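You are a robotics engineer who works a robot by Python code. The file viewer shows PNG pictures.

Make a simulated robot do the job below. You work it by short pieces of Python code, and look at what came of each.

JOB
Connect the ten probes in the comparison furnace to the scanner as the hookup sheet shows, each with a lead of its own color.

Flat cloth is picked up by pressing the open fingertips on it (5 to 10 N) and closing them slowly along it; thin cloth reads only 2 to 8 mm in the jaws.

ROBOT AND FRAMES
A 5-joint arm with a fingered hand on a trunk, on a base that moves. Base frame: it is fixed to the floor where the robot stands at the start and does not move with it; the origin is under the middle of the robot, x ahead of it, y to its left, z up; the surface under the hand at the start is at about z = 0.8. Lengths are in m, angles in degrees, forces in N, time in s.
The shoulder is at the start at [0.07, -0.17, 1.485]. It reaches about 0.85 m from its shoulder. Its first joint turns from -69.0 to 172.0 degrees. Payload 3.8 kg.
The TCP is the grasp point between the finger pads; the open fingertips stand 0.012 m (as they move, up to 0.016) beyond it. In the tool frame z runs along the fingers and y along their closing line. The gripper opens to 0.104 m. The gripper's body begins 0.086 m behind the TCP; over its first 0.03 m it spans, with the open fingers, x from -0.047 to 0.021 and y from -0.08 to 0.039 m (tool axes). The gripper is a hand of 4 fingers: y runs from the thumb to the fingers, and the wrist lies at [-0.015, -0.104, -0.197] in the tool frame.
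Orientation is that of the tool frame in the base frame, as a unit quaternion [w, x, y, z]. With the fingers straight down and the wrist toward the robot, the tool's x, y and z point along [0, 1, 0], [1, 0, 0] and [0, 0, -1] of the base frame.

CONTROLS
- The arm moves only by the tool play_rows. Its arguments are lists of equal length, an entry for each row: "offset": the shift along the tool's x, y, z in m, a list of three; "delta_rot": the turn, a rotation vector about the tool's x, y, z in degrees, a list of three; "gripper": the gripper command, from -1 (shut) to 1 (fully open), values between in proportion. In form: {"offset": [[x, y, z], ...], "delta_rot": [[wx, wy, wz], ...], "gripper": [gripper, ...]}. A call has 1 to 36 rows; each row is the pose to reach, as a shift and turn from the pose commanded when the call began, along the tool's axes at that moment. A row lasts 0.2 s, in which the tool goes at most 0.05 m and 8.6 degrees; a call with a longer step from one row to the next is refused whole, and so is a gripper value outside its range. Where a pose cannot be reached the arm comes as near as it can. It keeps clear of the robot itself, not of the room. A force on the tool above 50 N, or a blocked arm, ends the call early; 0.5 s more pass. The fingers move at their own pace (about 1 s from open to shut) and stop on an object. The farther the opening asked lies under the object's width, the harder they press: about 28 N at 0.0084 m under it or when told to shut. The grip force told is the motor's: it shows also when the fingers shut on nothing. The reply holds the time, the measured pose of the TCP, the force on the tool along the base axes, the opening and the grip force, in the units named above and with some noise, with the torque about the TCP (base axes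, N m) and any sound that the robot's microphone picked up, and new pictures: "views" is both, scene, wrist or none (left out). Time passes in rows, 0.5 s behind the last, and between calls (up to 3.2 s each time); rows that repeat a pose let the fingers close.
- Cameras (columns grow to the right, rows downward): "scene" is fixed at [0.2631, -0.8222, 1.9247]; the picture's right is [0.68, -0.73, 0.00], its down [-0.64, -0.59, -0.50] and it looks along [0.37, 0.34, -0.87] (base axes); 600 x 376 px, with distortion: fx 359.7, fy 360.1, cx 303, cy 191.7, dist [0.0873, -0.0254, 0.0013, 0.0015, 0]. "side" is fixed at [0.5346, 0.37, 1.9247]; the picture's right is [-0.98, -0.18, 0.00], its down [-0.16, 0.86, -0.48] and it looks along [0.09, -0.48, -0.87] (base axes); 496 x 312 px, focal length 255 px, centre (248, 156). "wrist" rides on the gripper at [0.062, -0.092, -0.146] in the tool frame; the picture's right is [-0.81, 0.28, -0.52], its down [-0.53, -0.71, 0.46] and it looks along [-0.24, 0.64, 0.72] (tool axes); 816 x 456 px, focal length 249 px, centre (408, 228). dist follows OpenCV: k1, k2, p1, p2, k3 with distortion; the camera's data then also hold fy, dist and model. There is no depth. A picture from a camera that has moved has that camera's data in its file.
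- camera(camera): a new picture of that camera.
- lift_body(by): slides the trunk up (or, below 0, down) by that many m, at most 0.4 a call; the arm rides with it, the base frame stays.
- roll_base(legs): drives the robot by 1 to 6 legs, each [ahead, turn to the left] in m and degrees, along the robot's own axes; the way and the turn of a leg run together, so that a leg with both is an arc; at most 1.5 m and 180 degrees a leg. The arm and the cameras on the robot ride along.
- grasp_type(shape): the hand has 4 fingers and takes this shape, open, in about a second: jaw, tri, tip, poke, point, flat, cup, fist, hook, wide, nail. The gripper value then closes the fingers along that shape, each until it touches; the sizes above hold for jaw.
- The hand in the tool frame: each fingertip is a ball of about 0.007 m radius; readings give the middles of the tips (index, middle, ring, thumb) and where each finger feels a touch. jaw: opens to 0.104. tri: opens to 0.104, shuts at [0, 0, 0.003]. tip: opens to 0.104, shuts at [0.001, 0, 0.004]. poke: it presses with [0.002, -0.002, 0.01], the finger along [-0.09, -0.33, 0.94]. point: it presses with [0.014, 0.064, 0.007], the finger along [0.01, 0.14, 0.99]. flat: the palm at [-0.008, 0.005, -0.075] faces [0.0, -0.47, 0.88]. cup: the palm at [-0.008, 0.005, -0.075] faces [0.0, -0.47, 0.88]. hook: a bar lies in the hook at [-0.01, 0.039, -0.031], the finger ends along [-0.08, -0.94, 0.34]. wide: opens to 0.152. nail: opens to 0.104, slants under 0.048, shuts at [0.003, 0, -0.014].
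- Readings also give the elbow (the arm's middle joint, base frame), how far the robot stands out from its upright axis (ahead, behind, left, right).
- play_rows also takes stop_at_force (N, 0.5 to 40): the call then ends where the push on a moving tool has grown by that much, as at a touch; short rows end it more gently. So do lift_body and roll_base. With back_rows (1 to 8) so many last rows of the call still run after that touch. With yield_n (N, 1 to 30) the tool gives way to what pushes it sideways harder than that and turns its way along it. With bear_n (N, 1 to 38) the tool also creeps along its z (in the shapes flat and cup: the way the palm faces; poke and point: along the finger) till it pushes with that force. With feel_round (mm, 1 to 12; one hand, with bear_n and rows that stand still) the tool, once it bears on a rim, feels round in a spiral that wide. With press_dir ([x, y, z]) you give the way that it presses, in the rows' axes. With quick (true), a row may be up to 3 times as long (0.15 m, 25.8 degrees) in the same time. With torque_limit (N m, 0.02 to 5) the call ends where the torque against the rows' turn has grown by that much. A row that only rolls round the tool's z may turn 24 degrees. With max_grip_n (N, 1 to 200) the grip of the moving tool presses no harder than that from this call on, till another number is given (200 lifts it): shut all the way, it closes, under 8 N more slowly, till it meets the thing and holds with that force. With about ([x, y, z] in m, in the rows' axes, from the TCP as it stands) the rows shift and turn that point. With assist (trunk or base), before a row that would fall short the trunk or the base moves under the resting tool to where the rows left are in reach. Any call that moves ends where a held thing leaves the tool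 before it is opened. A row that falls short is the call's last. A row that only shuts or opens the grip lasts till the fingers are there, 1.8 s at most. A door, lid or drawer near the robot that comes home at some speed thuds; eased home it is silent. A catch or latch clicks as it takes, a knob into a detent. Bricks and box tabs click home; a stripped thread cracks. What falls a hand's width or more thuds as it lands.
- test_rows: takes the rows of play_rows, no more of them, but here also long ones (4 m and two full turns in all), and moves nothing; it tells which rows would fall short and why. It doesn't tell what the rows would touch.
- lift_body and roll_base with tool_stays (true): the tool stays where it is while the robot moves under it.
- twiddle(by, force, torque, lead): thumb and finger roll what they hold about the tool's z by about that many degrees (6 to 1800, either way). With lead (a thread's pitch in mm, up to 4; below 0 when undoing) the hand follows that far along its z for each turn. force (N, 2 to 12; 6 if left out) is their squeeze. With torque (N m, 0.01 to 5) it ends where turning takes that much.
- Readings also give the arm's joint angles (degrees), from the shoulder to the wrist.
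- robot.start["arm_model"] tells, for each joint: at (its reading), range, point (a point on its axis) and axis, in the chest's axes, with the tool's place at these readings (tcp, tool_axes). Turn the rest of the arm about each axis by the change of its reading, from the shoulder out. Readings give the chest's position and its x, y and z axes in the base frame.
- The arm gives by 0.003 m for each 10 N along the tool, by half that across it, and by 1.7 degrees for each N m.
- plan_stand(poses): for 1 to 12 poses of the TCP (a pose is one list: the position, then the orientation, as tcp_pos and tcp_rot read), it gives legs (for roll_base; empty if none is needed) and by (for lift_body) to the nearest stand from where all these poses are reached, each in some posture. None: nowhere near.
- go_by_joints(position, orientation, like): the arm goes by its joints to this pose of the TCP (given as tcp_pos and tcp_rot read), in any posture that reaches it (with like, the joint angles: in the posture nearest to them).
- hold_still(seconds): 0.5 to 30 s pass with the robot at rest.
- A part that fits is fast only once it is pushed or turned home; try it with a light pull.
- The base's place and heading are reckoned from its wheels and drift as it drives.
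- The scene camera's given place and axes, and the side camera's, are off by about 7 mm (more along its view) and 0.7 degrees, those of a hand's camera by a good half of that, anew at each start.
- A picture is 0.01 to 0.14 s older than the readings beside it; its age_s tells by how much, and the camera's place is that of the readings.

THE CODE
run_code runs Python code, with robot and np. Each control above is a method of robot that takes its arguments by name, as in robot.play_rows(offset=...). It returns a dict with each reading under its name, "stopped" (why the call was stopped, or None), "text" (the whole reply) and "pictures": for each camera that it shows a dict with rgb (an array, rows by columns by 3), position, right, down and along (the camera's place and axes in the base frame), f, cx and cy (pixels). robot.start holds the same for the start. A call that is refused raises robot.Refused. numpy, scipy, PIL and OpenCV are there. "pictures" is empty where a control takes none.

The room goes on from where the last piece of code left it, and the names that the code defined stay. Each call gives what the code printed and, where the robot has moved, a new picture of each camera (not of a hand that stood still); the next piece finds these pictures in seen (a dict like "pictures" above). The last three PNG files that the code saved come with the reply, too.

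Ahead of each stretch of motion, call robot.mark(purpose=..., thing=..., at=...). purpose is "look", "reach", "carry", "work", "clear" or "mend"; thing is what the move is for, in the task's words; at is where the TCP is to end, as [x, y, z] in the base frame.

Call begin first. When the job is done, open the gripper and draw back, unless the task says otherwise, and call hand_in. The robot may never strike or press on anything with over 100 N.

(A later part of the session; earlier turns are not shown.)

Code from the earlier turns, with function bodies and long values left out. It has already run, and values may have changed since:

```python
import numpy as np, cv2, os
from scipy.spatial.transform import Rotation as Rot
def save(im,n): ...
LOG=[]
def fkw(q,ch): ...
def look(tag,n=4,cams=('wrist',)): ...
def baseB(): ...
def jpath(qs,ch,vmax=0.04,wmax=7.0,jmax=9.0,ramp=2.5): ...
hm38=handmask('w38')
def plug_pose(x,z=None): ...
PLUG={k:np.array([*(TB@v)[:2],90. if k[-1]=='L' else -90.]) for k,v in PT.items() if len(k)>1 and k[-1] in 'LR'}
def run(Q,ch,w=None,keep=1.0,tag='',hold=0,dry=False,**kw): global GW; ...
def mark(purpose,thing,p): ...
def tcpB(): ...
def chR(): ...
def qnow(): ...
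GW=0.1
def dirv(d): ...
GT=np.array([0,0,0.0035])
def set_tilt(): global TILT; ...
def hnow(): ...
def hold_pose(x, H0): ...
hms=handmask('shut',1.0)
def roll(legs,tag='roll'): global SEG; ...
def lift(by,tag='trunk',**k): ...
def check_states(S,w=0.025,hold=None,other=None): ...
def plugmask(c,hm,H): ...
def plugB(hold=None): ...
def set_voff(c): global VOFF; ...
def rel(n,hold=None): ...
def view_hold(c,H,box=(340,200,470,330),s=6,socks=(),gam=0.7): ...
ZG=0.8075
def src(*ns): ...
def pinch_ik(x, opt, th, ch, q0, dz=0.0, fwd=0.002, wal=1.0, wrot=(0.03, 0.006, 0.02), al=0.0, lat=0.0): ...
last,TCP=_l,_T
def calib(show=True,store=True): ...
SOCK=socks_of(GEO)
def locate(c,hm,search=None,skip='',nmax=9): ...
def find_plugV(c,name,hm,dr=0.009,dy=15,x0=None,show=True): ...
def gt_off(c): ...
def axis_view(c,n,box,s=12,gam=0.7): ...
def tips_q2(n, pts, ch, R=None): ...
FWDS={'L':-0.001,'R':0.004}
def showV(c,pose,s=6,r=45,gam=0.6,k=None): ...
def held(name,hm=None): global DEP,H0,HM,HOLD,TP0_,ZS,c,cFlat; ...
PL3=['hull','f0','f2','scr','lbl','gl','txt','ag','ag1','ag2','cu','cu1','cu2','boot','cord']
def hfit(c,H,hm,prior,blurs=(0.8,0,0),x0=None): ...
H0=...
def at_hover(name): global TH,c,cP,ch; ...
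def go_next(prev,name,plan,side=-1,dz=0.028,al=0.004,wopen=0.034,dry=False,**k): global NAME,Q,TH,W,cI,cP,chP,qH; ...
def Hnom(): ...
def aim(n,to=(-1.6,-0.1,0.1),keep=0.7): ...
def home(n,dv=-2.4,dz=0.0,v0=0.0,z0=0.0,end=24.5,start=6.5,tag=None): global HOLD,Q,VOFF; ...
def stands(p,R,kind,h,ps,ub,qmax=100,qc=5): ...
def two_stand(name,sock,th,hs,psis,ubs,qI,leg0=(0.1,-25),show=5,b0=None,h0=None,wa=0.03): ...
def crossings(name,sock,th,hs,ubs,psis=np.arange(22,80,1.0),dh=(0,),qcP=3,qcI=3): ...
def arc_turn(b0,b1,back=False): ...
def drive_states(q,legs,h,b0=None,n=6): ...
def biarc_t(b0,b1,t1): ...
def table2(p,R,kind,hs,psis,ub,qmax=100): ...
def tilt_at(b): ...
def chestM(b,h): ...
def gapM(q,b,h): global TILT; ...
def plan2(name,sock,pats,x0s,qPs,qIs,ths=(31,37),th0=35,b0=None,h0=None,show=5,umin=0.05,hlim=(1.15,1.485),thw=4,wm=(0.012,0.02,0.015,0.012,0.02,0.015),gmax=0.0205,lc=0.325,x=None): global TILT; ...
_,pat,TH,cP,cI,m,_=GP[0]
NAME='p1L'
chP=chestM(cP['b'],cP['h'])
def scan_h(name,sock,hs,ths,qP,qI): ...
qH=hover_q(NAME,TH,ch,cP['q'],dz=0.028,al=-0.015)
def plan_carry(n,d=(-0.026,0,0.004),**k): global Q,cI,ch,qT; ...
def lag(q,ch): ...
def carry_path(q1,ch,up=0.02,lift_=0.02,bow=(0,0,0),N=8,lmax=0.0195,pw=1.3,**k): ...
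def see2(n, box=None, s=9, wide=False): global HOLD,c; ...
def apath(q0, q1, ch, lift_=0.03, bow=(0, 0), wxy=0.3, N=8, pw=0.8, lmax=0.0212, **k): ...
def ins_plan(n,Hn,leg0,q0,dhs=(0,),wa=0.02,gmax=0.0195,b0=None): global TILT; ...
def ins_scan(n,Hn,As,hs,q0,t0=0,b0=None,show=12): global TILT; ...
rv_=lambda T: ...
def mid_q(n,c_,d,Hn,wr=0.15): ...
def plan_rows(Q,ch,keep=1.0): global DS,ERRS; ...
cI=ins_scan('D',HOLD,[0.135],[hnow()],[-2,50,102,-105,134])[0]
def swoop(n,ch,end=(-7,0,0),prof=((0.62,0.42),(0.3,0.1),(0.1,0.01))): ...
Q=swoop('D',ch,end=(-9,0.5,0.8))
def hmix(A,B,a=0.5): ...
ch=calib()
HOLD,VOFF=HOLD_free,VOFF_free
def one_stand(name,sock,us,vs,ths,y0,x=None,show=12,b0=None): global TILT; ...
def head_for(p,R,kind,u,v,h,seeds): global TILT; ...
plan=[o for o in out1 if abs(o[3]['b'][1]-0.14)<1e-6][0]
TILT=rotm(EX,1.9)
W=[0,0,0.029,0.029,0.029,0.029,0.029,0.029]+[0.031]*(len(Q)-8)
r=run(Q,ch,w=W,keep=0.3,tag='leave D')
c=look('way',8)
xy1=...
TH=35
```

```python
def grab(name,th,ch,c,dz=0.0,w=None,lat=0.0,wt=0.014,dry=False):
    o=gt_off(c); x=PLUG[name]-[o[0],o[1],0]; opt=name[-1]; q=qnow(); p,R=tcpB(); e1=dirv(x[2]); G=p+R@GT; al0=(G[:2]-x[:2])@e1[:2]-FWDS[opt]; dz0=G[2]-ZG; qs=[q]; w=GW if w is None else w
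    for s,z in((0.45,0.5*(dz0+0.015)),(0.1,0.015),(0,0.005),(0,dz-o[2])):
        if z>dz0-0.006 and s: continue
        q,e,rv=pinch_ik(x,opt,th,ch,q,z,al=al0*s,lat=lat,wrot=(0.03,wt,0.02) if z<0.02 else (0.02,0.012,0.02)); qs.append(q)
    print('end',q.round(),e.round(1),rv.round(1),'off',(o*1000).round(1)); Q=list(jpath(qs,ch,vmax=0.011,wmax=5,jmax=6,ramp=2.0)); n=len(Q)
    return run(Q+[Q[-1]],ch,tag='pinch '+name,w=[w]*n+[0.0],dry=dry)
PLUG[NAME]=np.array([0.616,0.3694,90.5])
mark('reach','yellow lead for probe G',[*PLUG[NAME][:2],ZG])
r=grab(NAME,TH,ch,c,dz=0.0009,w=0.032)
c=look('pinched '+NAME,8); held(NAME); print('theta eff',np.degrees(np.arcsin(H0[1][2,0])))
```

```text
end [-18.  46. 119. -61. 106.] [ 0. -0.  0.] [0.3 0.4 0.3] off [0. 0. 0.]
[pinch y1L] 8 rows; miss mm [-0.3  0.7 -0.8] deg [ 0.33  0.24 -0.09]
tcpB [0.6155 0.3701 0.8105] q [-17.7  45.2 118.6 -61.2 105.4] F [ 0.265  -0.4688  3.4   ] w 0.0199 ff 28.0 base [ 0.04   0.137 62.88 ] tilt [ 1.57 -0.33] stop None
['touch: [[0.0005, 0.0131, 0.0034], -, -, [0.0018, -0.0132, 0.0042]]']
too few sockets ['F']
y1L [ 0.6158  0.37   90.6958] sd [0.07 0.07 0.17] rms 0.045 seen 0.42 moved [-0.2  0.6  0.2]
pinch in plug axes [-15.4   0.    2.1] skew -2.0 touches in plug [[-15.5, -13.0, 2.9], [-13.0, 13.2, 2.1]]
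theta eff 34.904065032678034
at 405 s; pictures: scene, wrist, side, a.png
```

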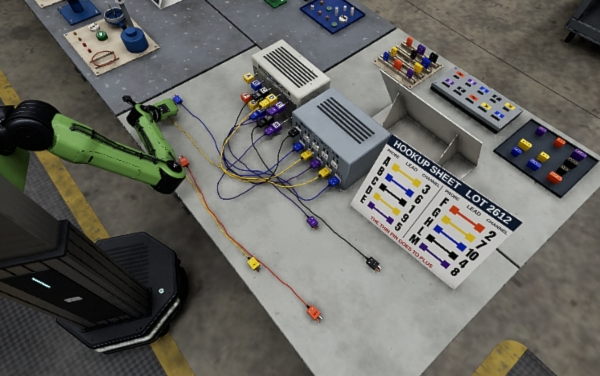

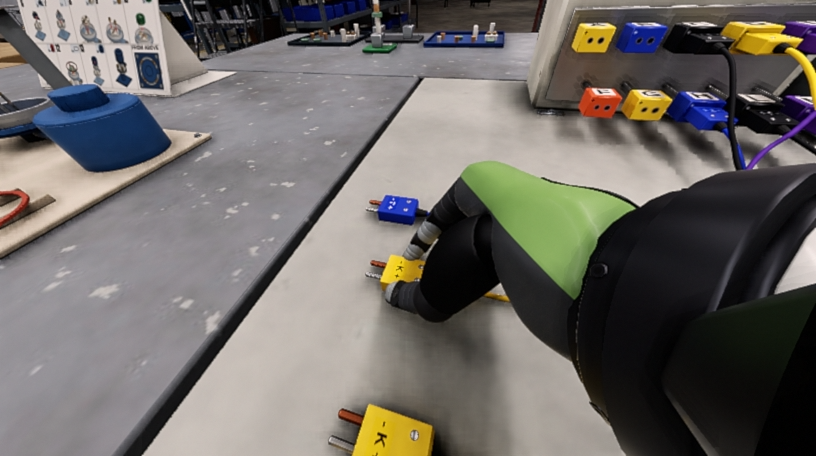

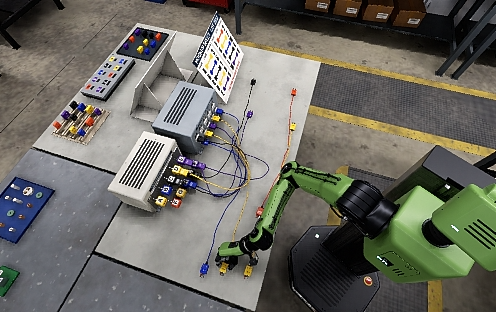

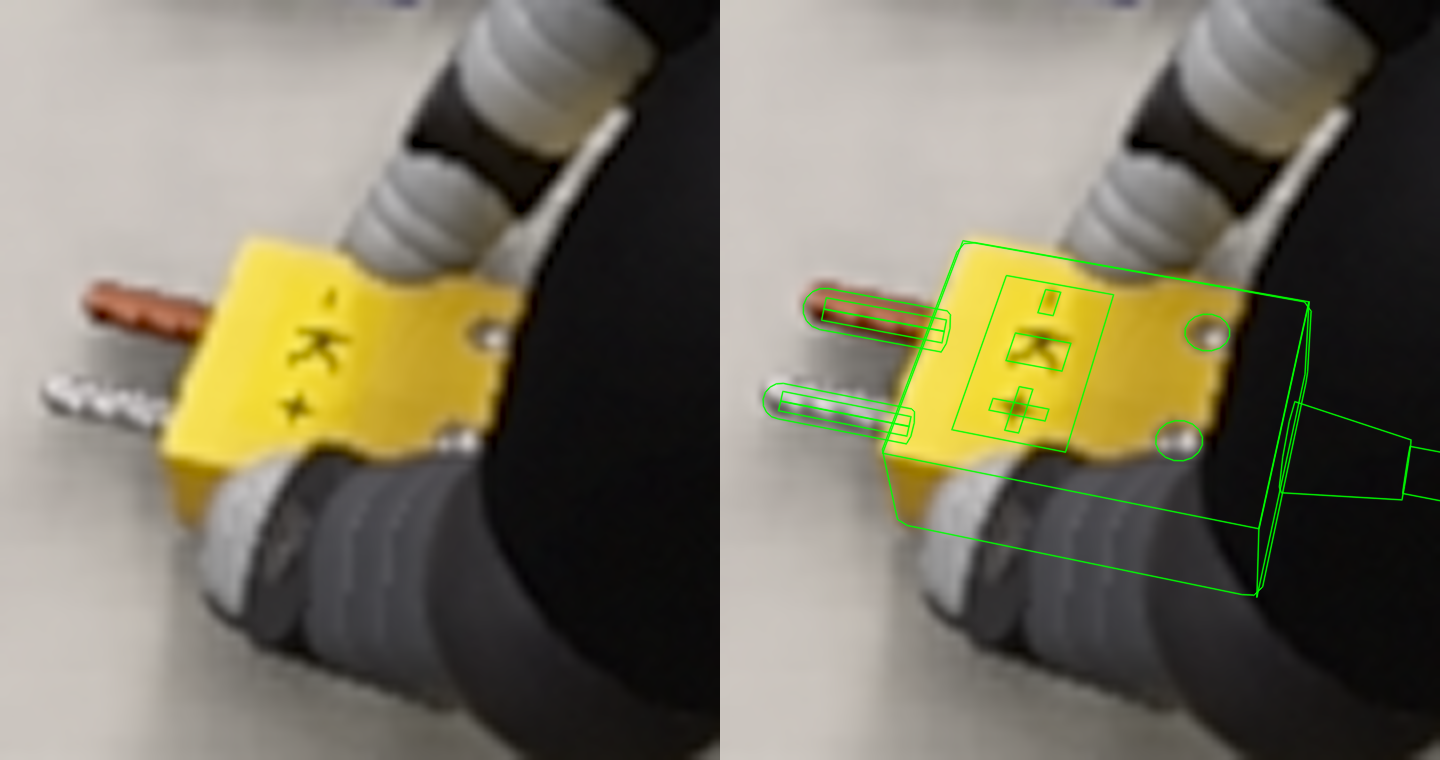

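```python
FORCE=['A','B','F','G']
try: locate(c,hms)
finally: FORCE=[]
set_tilt(); print(baseB())
plan_carry('G',d=(-0.028,0.006,0.006),lift_=0.03,up=0.028,bow=(-0.0,0.0,0))
print([check_states([(q,ch)],0.021,HOLD)[5:18] for q in Q])
```

```text
located: shift [-0.7  2.   0.2] view [-0.   0.   1.  -0.8 -2.2  0. ] px {'A': 0.13, 'B': 0.05, 'F': 0.1, 'G': 0.06}
[ 0.0388  0.135  63.1151]
calib dp [3.3 1.4 0.9] dr [-0.2 -0.1  0. ] err 17.0 bias [-0.1  0.8  4.6 -4.4  0.1]
at socket [  11.   54.   73. -101.  145.] [-1.3 -0.1 -0.2]
[[0.63, 0.36, 0.83], [0.66, 0.32, 0.84], [0.69, 0.29, 0.86], [0.72, 0.26, 0.86], [0.75, 0.23, 0.87], [0.77, 0.21, 0.87], [0.8, 0.18, 0.87], [0.82, 0.16, 0.86]]
[[-18.0, 50.0, 121.0, -68.0, 107.0], [-13.0, 55.0, 119.0, -91.0, 117.0], [-5.0, 55.0, 109.0, -105.0, 128.0], [4.0, 54.0, 92.0, -110.0, 141.0]]
17 rows gear 0.016 fl bench 0.017 arm 0.11 max gap 0.014
dry ok 17 (np.float64(0.025041837684843124), np.float64(6.610576864686393))
lag [17, 17, 16, 16, 14, 13, 12, 10, 9, 7, 5, 4, 3, 4, 6, 7, 8]
['0.241 fl benc', '0.232 fl benc', '0.218 fl benc', '0.201 fl benc', '0.181 fl benc', '0.165 fl benc', '0.150 fl benc', '0.137 fl benc', '0.126 fl benc', '0.109 fl benc', '0.090 fl benc', '0.073 fl benc', '0.058 fl benc', '0.043 fl benc', '0.030 fl benc', '0.021 fl benc', '0.016 fl benc']
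at 405 s; pictures: scene, wrist, side
```

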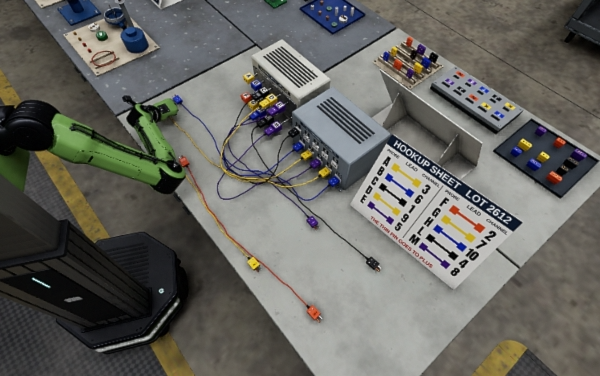

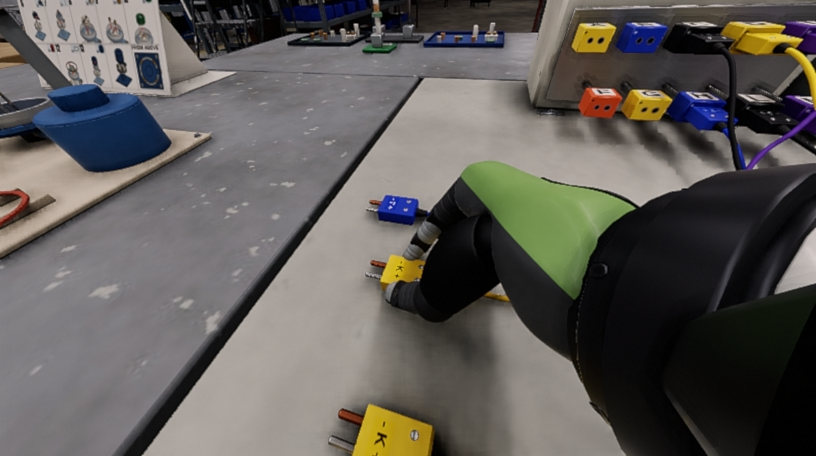

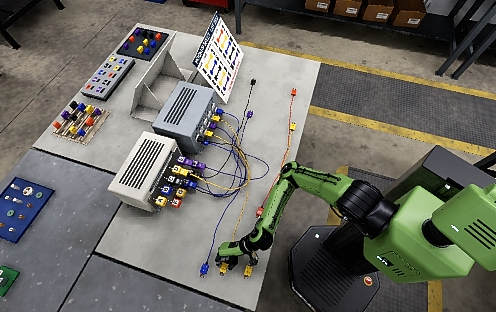

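```python
mark('carry','yellow lead to probe G',fkw(Q[-1],ch)[2])
r=run(Q,ch,keep=0.3,tag='carry G')
HOLD=hold_pose(np.r_[0,0,0,H0[1]@np.radians([0,-1.5,-1])],H0); Hgood=HOLD
tp=see2('G',wide=False,box=(320,215,455,320),s=6.5); ch=calib()
```

```text
[carry G] 17 rows; miss mm [ 0.4 -0.4  1.4] deg [-0.14 -0.11  0.08]
tcpB [0.8241 0.1541 0.86  ] q [   7.2   53.9   83.  -108.8  148.4] F [-0.0689  0.4952 -0.8   ] w 0.0218 ff 12.4 base [ 0.039  0.135 63.115] tilt [ 1.61 -0.31] stop None
['touch: [[0.0, 0.0133, 0.0036], -, -, [0.0022, -0.0129, 0.0032]]']
located: shift [ 0.2 -1.   0. ] view [-0.  -0.5 -1.4 -1.1  0.2 -0.2] px {'A': 0.39, 'B': 0.24, 'F': 0.3, 'C': 0.2, 'G': 0.21, 'H': 0.25, 'D': 0.52}
further along the ray 0.03 touch mid moved [-0.  -0.4  0.7] GT in plug [-15.2  -0.2   2.5] turn from flat [ 1.5 -2.3  0.1]
pin tips from G: mm [-24.44   7.81  10.94] roll,pitch,yaw [-0.8 -3.3  2.2]
calib dp [ 1.   1.2 -1.5] dr [ 0.1  0.1 -0.1] err 7.1 bias [-3.1  0.3  8.  -5.8  2.9]
at 409 s; pictures: scene, wrist, side, a.png
```

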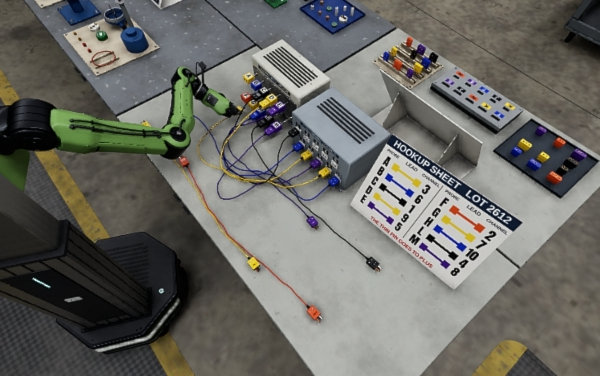

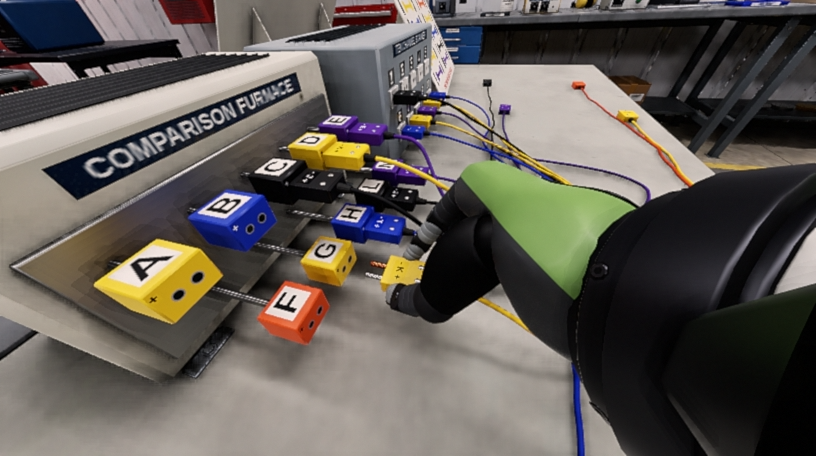

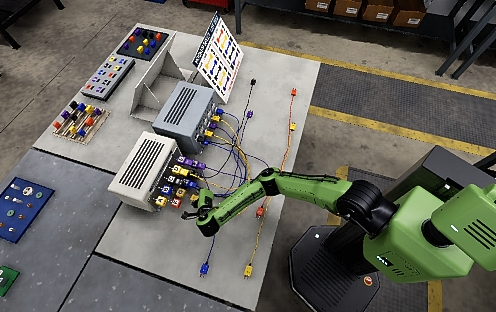

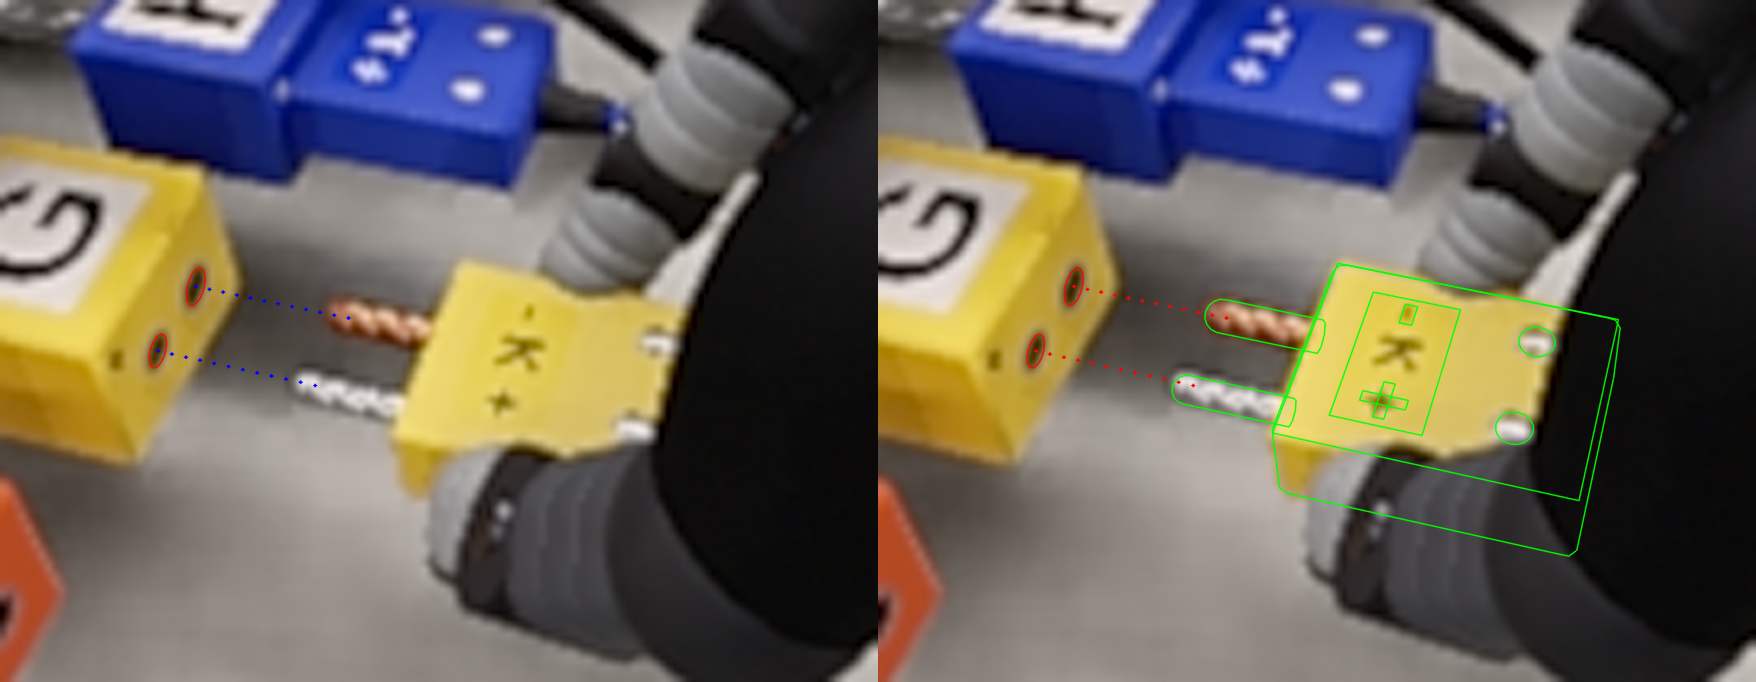

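```python
Q=swoop('G',ch,end=(-3,0,0),prof=((0.6,0.4),(0.25,0.06)))
print([check_states([(q,ch)],0.022)[5:18] for q in Q])
mark('work','yellow lead into probe G',SOCK['G']-[0.03,0,-0.005])
r=run(Q,ch,keep=0.75,tag='line up G',hold=1)
Hprev=HOLD; tp=see2('G'); ch=calib(); rel('G',Hprev)
```

```text
end [  13.   53.   73. -105.  144.] [0.1 0.  0. ]
['0.018 plug H ', '0.014 plug H ', '0.008 plug H ', '0.007 plug H ', '0.007 plug H ']
[line up G] 6 rows; miss mm [ 0.8 -1.5 -0.7] deg [-0.14  0.13 -0.04]
tcpB [0.8468 0.1449 0.8502] q [  13.4   53.1   73.3 -105.5  144. ] F [-0.3386  0.2556 -0.1   ] w 0.0218 ff 12.3 base [ 0.039  0.133 63.159] tilt [ 1.61 -0.31] stop None
['touch: [[-0.0007, 0.0131, 0.004], -, -, [0.003, -0.0123, 0.0027]]']
located: shift [-0.4  0.5 -0. ] view [-0.2  0.5  0.1 -0.4 -0.2 -0.1] px {'A': 0.21, 'B': 0.28, 'F': 0.4, 'C': 0.16, 'G': 0.18, 'D': 0.55, 'H': 0.26, 'L': 0.18}
further along the ray -0.16 touch mid moved [-0.1 -0.5  0.9] GT in plug [-15.2  -0.1   2.6] turn from flat [ 0.5 -0.9 -0.5]
pin tips from G: mm [-2.88 -0.41  0.01] roll,pitch,yaw [-1.1  1.4 -0.7]
calib dp [ 0.1  2.5 -0.7] dr [ 0.2 -0.1 -0. ] err 11.6 bias [-3.   0.2  7.6 -5.5  2.6]
pin tips from G: mm [-2.81  0.11  0.76] roll,pitch,yaw [-0.   0.1 -0.1]
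at 411 s; pictures: scene, wrist, side, a.png
```

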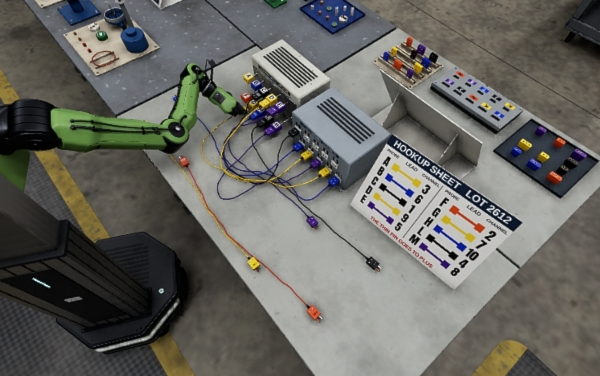

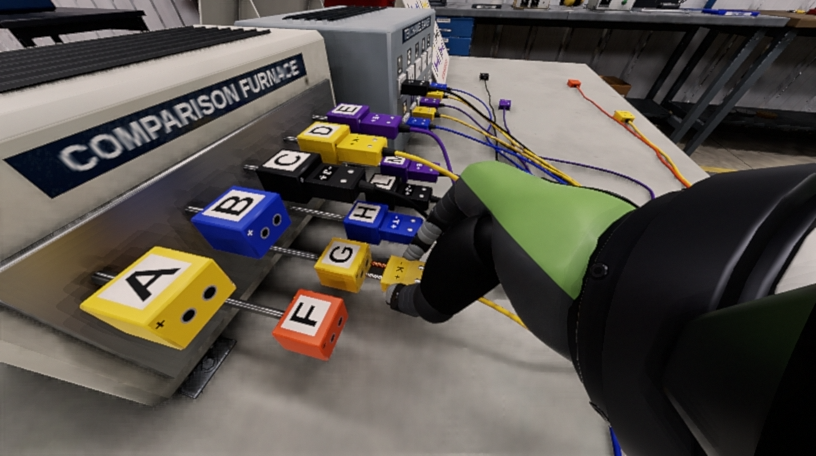

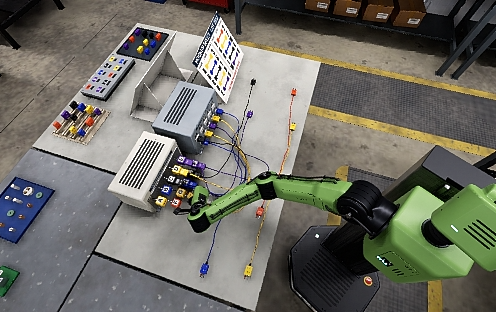

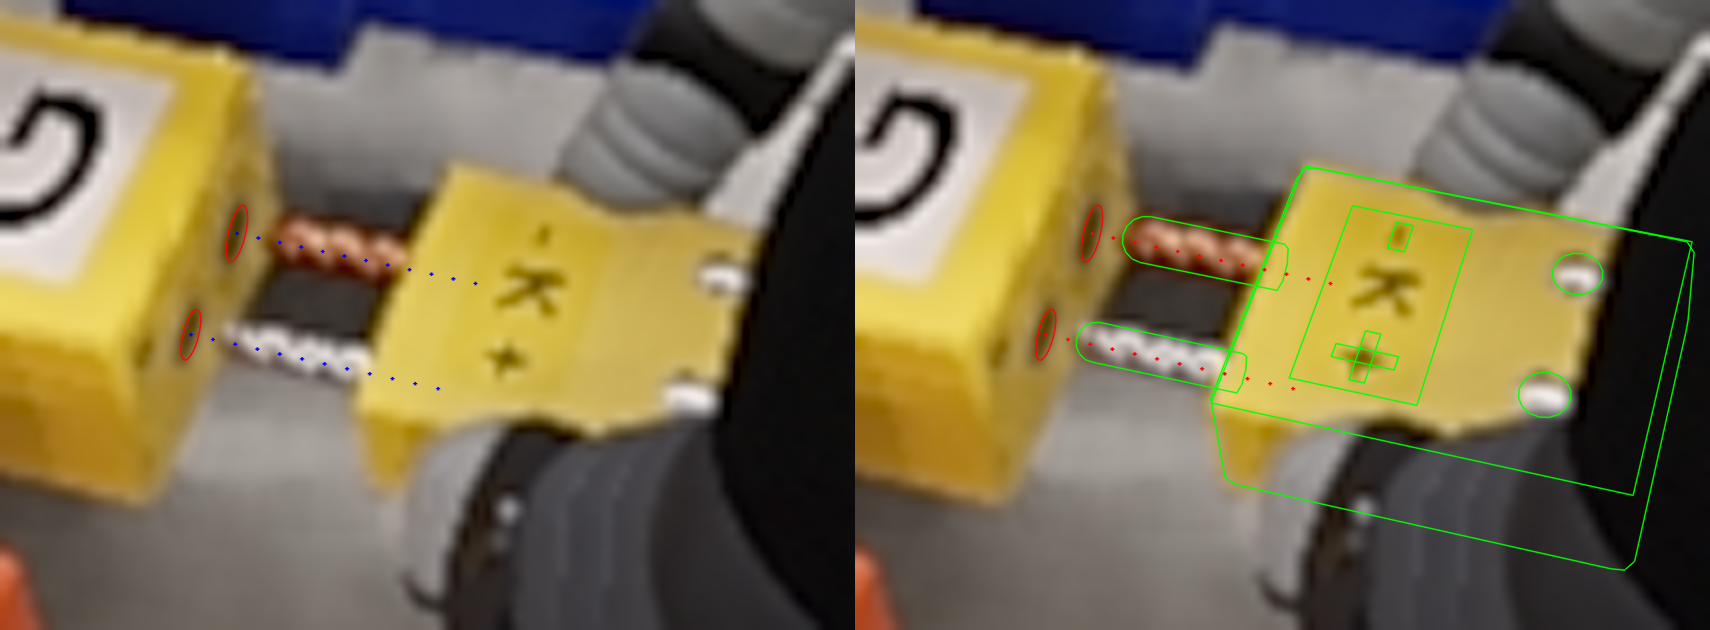

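```python
HOLD=hmix(Hprev,HOLD); HOLD_free=HOLD; VOFF_free=VOFF.copy(); Rk=plugB()[1]
r=run(tips_q2('G',[(-1.2,0.0,0),(0.8,0.1,-0.1),(3,0.2,-0.1),(5,0.4,-0.1)],ch,R=Rk),ch,tag='feed G',hold=1)
tp=see2('G'); rel('G',HOLD_free)
```

```text
[feed G] 5 rows; miss mm [-0.7  0.3  2.3] deg [ 0.09 -0.15 -0.23]
tcpB [0.8536 0.1461 0.852 ] q [  14.8   53.1   71.2 -103.9  143.6] F [-1.6837 -0.2346  1.8   ] w 0.0187 ff 27.8 base [ 0.039  0.134 63.032] tilt [ 1.58 -0.31] stop None
['touch: [[0.0019, 0.0128, 0.0042], -, -, [-0.0032, -0.0121, 0.0021]]']
located: shift [-0.  -0.2  0. ] view [-0.2 -0.2 -1.  -0.8 -0.3  0. ] px {'A': 0.37, 'B': 0.2, 'F': 0.3, 'C': 0.23, 'D': 0.65, 'H': 0.19, 'L': 0.17, 'E': 0.34}
further along the ray -0.27 touch mid moved [ 1.5  0.1 -0. ] GT in plug [-12.    0.4   2.4] turn from flat [ 2.5 -4.8  5.9]
pin tips from G: mm [1.28 2.05 2.8 ] roll,pitch,yaw [ 1.9 -2.4  5.6]
pin tips from G: mm [ 4.46 -0.31  1.15] roll,pitch,yaw [ 0.3  0.7 -0.5]
at 412 s; pictures: scene, wrist, side, a.png
```

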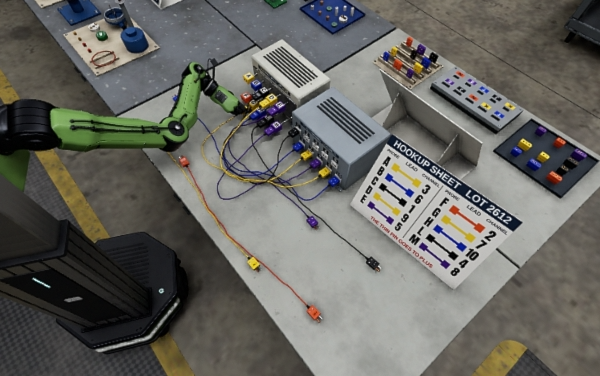

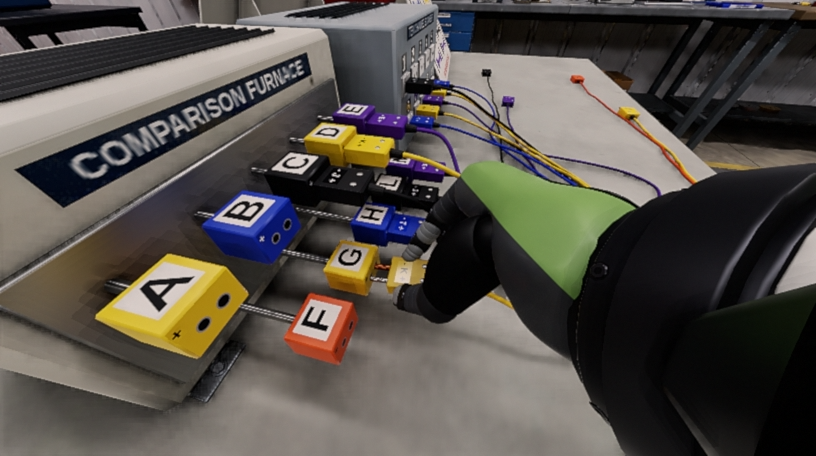

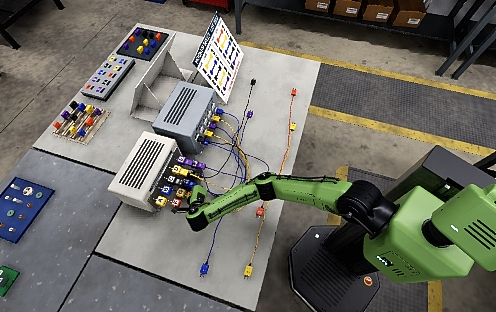

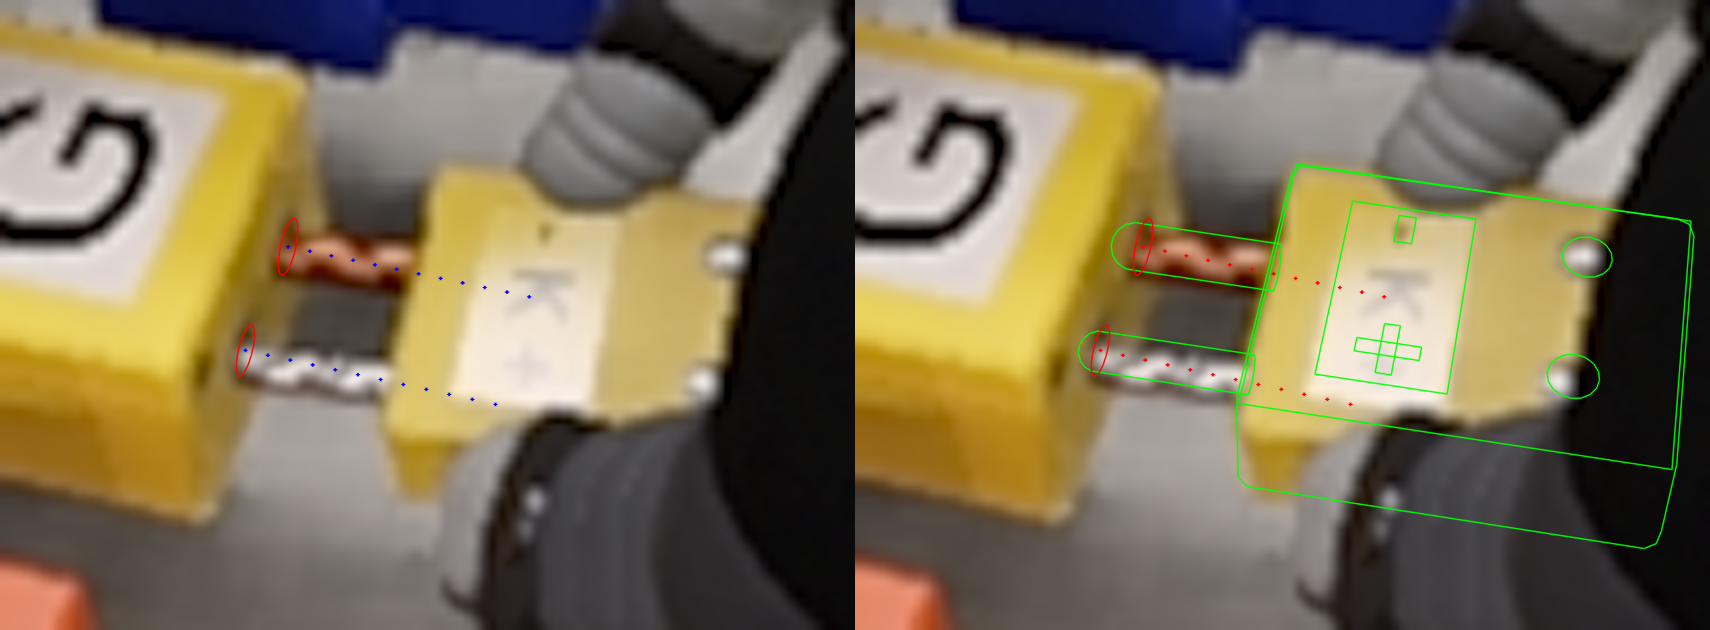

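```python
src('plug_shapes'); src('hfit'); print(PL3)
def zoomgrid(c,box,s=14,gam=1.0):
    im=np.clip(c['rgb'],0,255)[box[1]:box[3],box[0]:box[2]]; im=(255*(im/255)**gam).astype(np.uint8); im=cv2.resize(im,None,fx=s,fy=s,interpolation=cv2.INTER_CUBIC).copy()
    for x in range(box[0],box[2]):
        if x%5==0: X=int((x-box[0]+0.5)*s); cv2.line(im,(X,0),(X,12),(255,0,0),1); cv2.putText(im,str(x),(X-14,26),0,0.45,(255,0,0),1)
    for y in range(box[1],box[3]):
        if y%5==0: Y=int((y-box[1]+0.5)*s); cv2.line(im,(0,Y),(12,Y),(255,0,0),1); cv2.putText(im,str(y),(14,Y+4),0,0.45,(255,0,0),1)
    for x in range(box[0],box[2]):
        for y in range(box[1],box[3]):
            if x%5==0 and y%5==0: cv2.circle(im,(int((x-box[0]+0.5)*s),int((y-box[1]+0.5)*s)),1,(0,255,255),-1)
    return im
cJam=c
save(zoomgrid(c,(360,245,435,305),s=18,gam=0.8),'a.png')
print(last['fingertips'],LOG[-2]['fingertips'],last['ft_torque'],LOG[-2]['ft_torque'])
```

```text
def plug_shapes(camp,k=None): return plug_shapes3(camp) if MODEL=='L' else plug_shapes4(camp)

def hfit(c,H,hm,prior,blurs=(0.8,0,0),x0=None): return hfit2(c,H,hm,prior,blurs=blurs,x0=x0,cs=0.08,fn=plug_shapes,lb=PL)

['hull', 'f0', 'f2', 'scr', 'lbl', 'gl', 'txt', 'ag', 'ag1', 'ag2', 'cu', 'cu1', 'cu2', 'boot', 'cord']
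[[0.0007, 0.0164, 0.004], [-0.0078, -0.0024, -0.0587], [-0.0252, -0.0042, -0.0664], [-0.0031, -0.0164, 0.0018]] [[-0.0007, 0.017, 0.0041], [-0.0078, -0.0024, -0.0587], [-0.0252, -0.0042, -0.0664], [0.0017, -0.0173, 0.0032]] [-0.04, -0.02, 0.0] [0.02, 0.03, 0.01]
at 412 s; pictures: a.png
```

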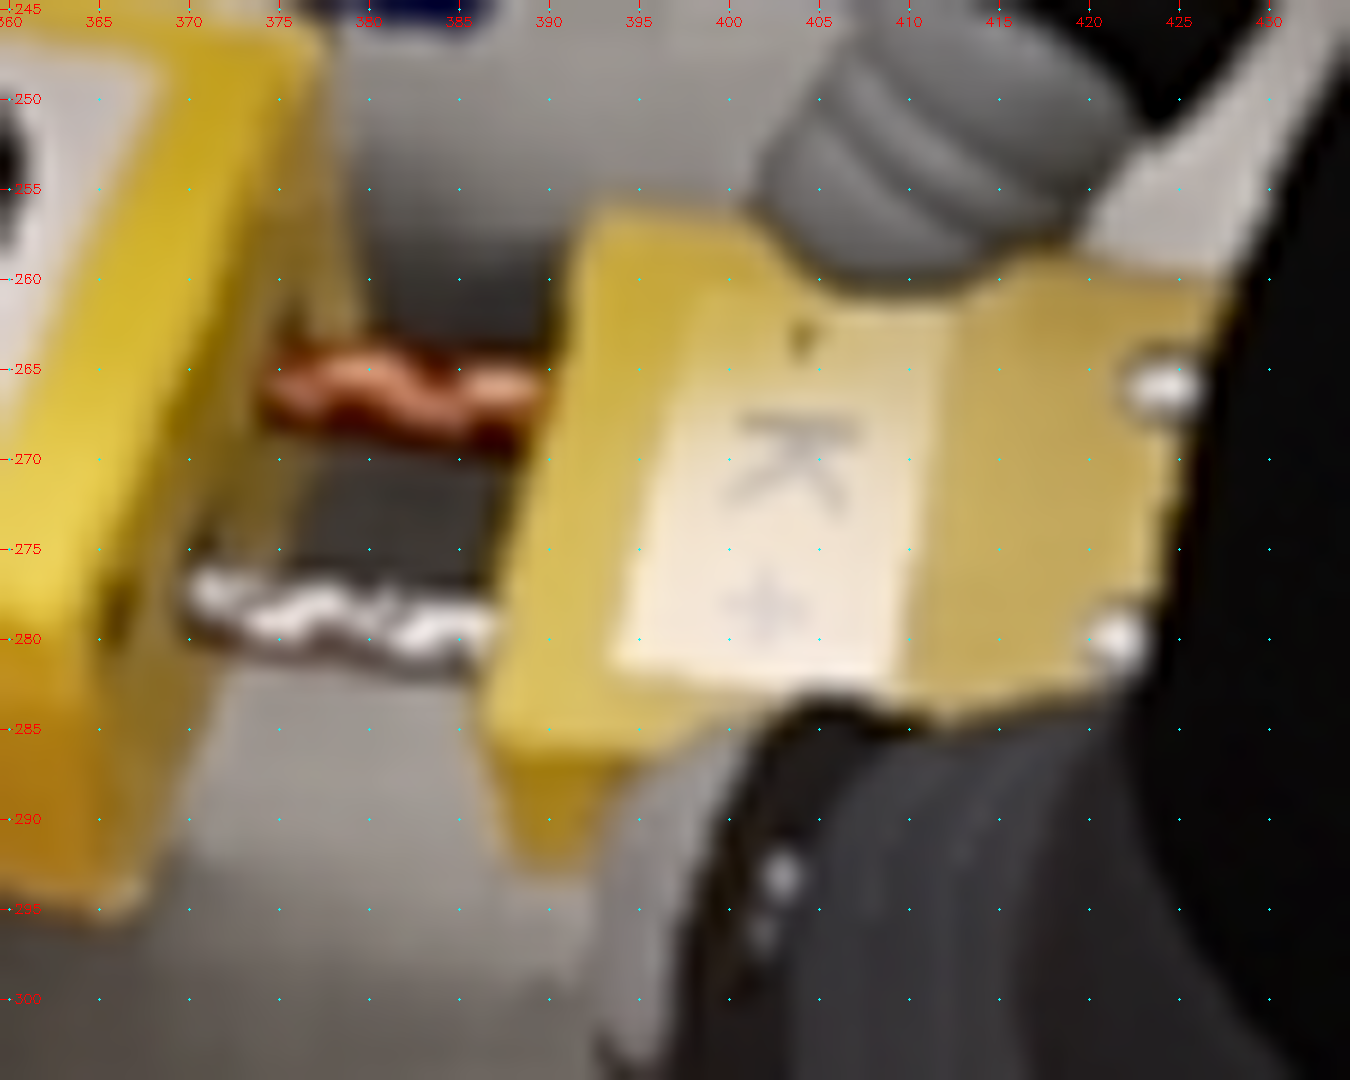

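```python
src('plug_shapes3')
res=[]
g=lambda H:H[1].T@(GT-H[0])*1000
for r0 in([-8,0,6],[-12,4,5],[-6,-4,8],[-10,8,2]):
    Hs=hold_pose(np.r_[HOLD_free[1]@[-0.003,0,0],HOLD_free[1]@np.radians(r0)],HOLD_free)
    pri=lambda y,H:np.r_[(g(H)[1]-0.0)/0.5,y[3:]/0.3]
    H,x,s,rms=hfit(c,Hs,hms,pri,blurs=(1.2,0.6,0))
    print(r0,'GT in plug',g(H).round(1),'turn from free',Rot.from_matrix(HOLD_free[1].T@H[1]).as_rotvec(degrees=True).round(1),'rms',round(float(rms),4)); rel('G',H); res.append((rms,H))
Hj=min(res,key=lambda r:r[0])[1]
T=np.array(last['fingertips'])[[0,3]]; print('tips in plug',((T-Hj[0])@Hj[1]*1000).round(1))
save(view_hold(c,Hj,box=(360,240,440,305),s=10),'a.png')
```

```text
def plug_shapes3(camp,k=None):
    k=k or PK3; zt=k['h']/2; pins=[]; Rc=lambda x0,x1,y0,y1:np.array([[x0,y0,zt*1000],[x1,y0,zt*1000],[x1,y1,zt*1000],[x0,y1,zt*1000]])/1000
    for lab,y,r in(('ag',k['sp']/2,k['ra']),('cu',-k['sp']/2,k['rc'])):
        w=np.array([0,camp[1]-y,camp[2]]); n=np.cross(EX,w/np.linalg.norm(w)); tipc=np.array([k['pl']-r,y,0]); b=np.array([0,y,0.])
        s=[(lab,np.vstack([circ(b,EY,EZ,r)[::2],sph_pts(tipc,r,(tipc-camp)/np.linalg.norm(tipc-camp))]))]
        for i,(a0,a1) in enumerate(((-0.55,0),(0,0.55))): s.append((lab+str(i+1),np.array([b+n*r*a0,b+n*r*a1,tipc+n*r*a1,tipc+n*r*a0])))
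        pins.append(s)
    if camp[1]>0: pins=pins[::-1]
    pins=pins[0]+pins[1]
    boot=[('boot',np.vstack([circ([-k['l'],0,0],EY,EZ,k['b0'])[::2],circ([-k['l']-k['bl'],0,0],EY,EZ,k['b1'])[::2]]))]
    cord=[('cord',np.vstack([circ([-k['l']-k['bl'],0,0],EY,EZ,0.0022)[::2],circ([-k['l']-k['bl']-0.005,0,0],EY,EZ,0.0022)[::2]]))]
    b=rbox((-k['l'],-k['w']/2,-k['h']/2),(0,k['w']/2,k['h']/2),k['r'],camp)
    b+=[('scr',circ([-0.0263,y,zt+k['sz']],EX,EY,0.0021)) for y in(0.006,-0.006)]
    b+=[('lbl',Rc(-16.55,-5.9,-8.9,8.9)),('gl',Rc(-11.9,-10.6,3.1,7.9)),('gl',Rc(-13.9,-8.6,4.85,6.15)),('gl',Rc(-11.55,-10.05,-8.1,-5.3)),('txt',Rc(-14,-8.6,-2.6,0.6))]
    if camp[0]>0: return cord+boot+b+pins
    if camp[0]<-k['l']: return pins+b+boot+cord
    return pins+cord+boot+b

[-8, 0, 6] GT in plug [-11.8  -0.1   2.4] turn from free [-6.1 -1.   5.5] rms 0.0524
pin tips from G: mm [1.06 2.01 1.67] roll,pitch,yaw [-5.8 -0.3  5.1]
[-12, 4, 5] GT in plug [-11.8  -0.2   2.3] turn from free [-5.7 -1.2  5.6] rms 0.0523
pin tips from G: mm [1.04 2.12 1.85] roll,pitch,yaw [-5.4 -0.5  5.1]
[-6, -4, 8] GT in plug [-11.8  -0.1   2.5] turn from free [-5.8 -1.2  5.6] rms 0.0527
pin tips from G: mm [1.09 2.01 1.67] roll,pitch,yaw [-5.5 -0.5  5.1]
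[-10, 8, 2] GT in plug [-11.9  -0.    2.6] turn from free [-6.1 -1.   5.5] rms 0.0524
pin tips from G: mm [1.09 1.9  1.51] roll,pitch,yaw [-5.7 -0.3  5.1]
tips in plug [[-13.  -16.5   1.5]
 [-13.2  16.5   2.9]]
at 412 s; pictures: a.png
```

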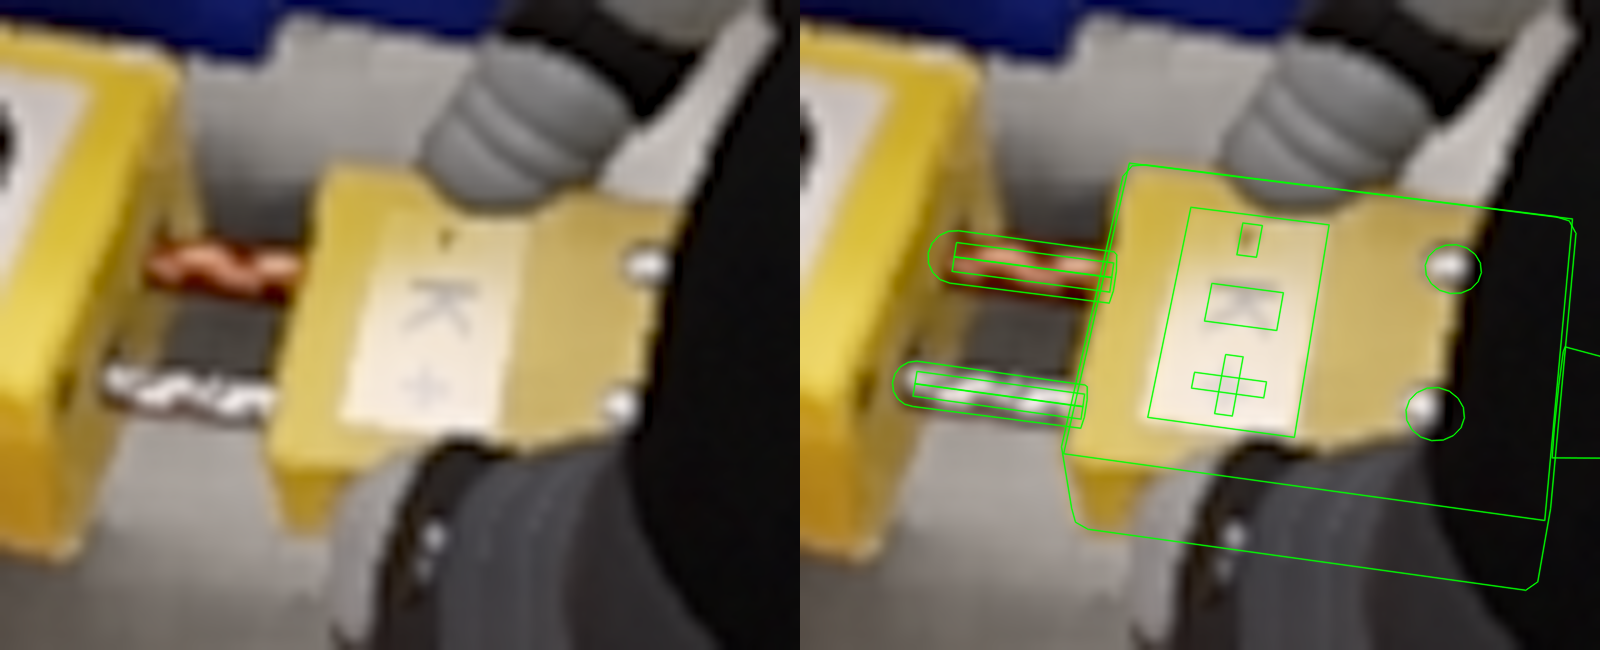

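```python
HOLD=HOLD_free; ch=calib(); rel('G'); VOFF_j=VOFF.copy(); print((VOFF-VOFF_free)*1000)
mark('mend','yellow lead into probe G',SOCK['G']-[0.025,0,-0.005])
r=run(tips_q2('G',[(4.5,0.2,2.1),(4.8,1.1,2.7),(5.5,2.0,2.8)],ch),ch,tag='straighten G',hold=1)
def refit(n,Hs,box=(360,240,440,305),s=10,loc=True):
    global c,HOLD
    c=look('at '+n,8)
    if loc: locate(c,plugmask(c,hms,Hs),nmax=8); set_voff(c)
    T=np.array(last['fingertips'])[[0,3]]; res=[]
    for H_ in Hs if isinstance(Hs,list) else [Hs]:
        H,x,s_,rms=hfit(c,H_,hms,lambda y,H:np.r_[((T.mean(0)-H[0])@H[1])[1]*1000/0.4,y[3:]/0.25],blurs=(1.2,0.6,0)); res.append((rms,H))
    rms,HOLD=min(res,key=lambda r:r[0]); print('turn from free',Rot.from_matrix(HOLD_free[1].T@HOLD[1]).as_rotvec(degrees=True).round(1),'rms',round(float(rms),3),'fingertips in plug',((T-HOLD[0])@HOLD[1]*1000).round(1).tolist()); rel(n); rel(n,HOLD_free)
    save(axis_view(c,n,box,s),'a.png')
refit('G',hmix(Hj,HOLD_free)); print(last['fingertips'])
```

```text
calib dp [ 0.8  2.4 -3.1] dr [0.1 0.1 0.2] err 11.6 bias [-2.8  0.2  7.6 -5.7  2.7]
pin tips from G: mm [ 4.46 -0.31  1.15] roll,pitch,yaw [ 0.3  0.7 -0.5]
[ 0.1789 -0.7654 -1.1224]
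[straighten G] 4 rows; miss mm [-2.1 -1.9 -1.4] deg [-0.26  0.05  0.01]
tcpB [0.8525 0.1463 0.8523] q [  15.    53.    71.2 -104.   143.4] F [-4.0468 -0.6658  0.4   ] w 0.0158 ff 28.3 base [ 0.039  0.134 63.046] tilt [ 1.57 -0.32] stop None
['touch: [[0.0001, 0.0128, 0.0036], -, -, [-0.0018, -0.0121, 0.0034]]']
located: shift [0.2 0.1 0. ] view [ 0.7  0.2 -0.1 -0.2 -0.7  0.3] px {'A': 0.28, 'B': 0.27, 'F': 0.38, 'C': 0.22, 'G': 0.09, 'D': 0.66, 'H': 0.17, 'L': 0.25}
turn from free [-1.5  2.1  1.9] rms 0.057 fingertips in plug [[-11.4, -15.5, 2.2], [-12.4, 16.0, 1.1]]
pin tips from G: mm [0.89 1.78 1.67] roll,pitch,yaw [-1.1  2.9  1.5]
pin tips from G: mm [4.54 0.82 2.27] roll,pitch,yaw [ 0.3  0.8 -0.5]
[[0.0007, 0.0152, 0.0046], [-0.0078, -0.0024, -0.0587], [-0.0264, -0.0041, -0.0659], [-0.0019, -0.0162, 0.003]]
at 413 s; pictures: scene, wrist, side, a.png
```

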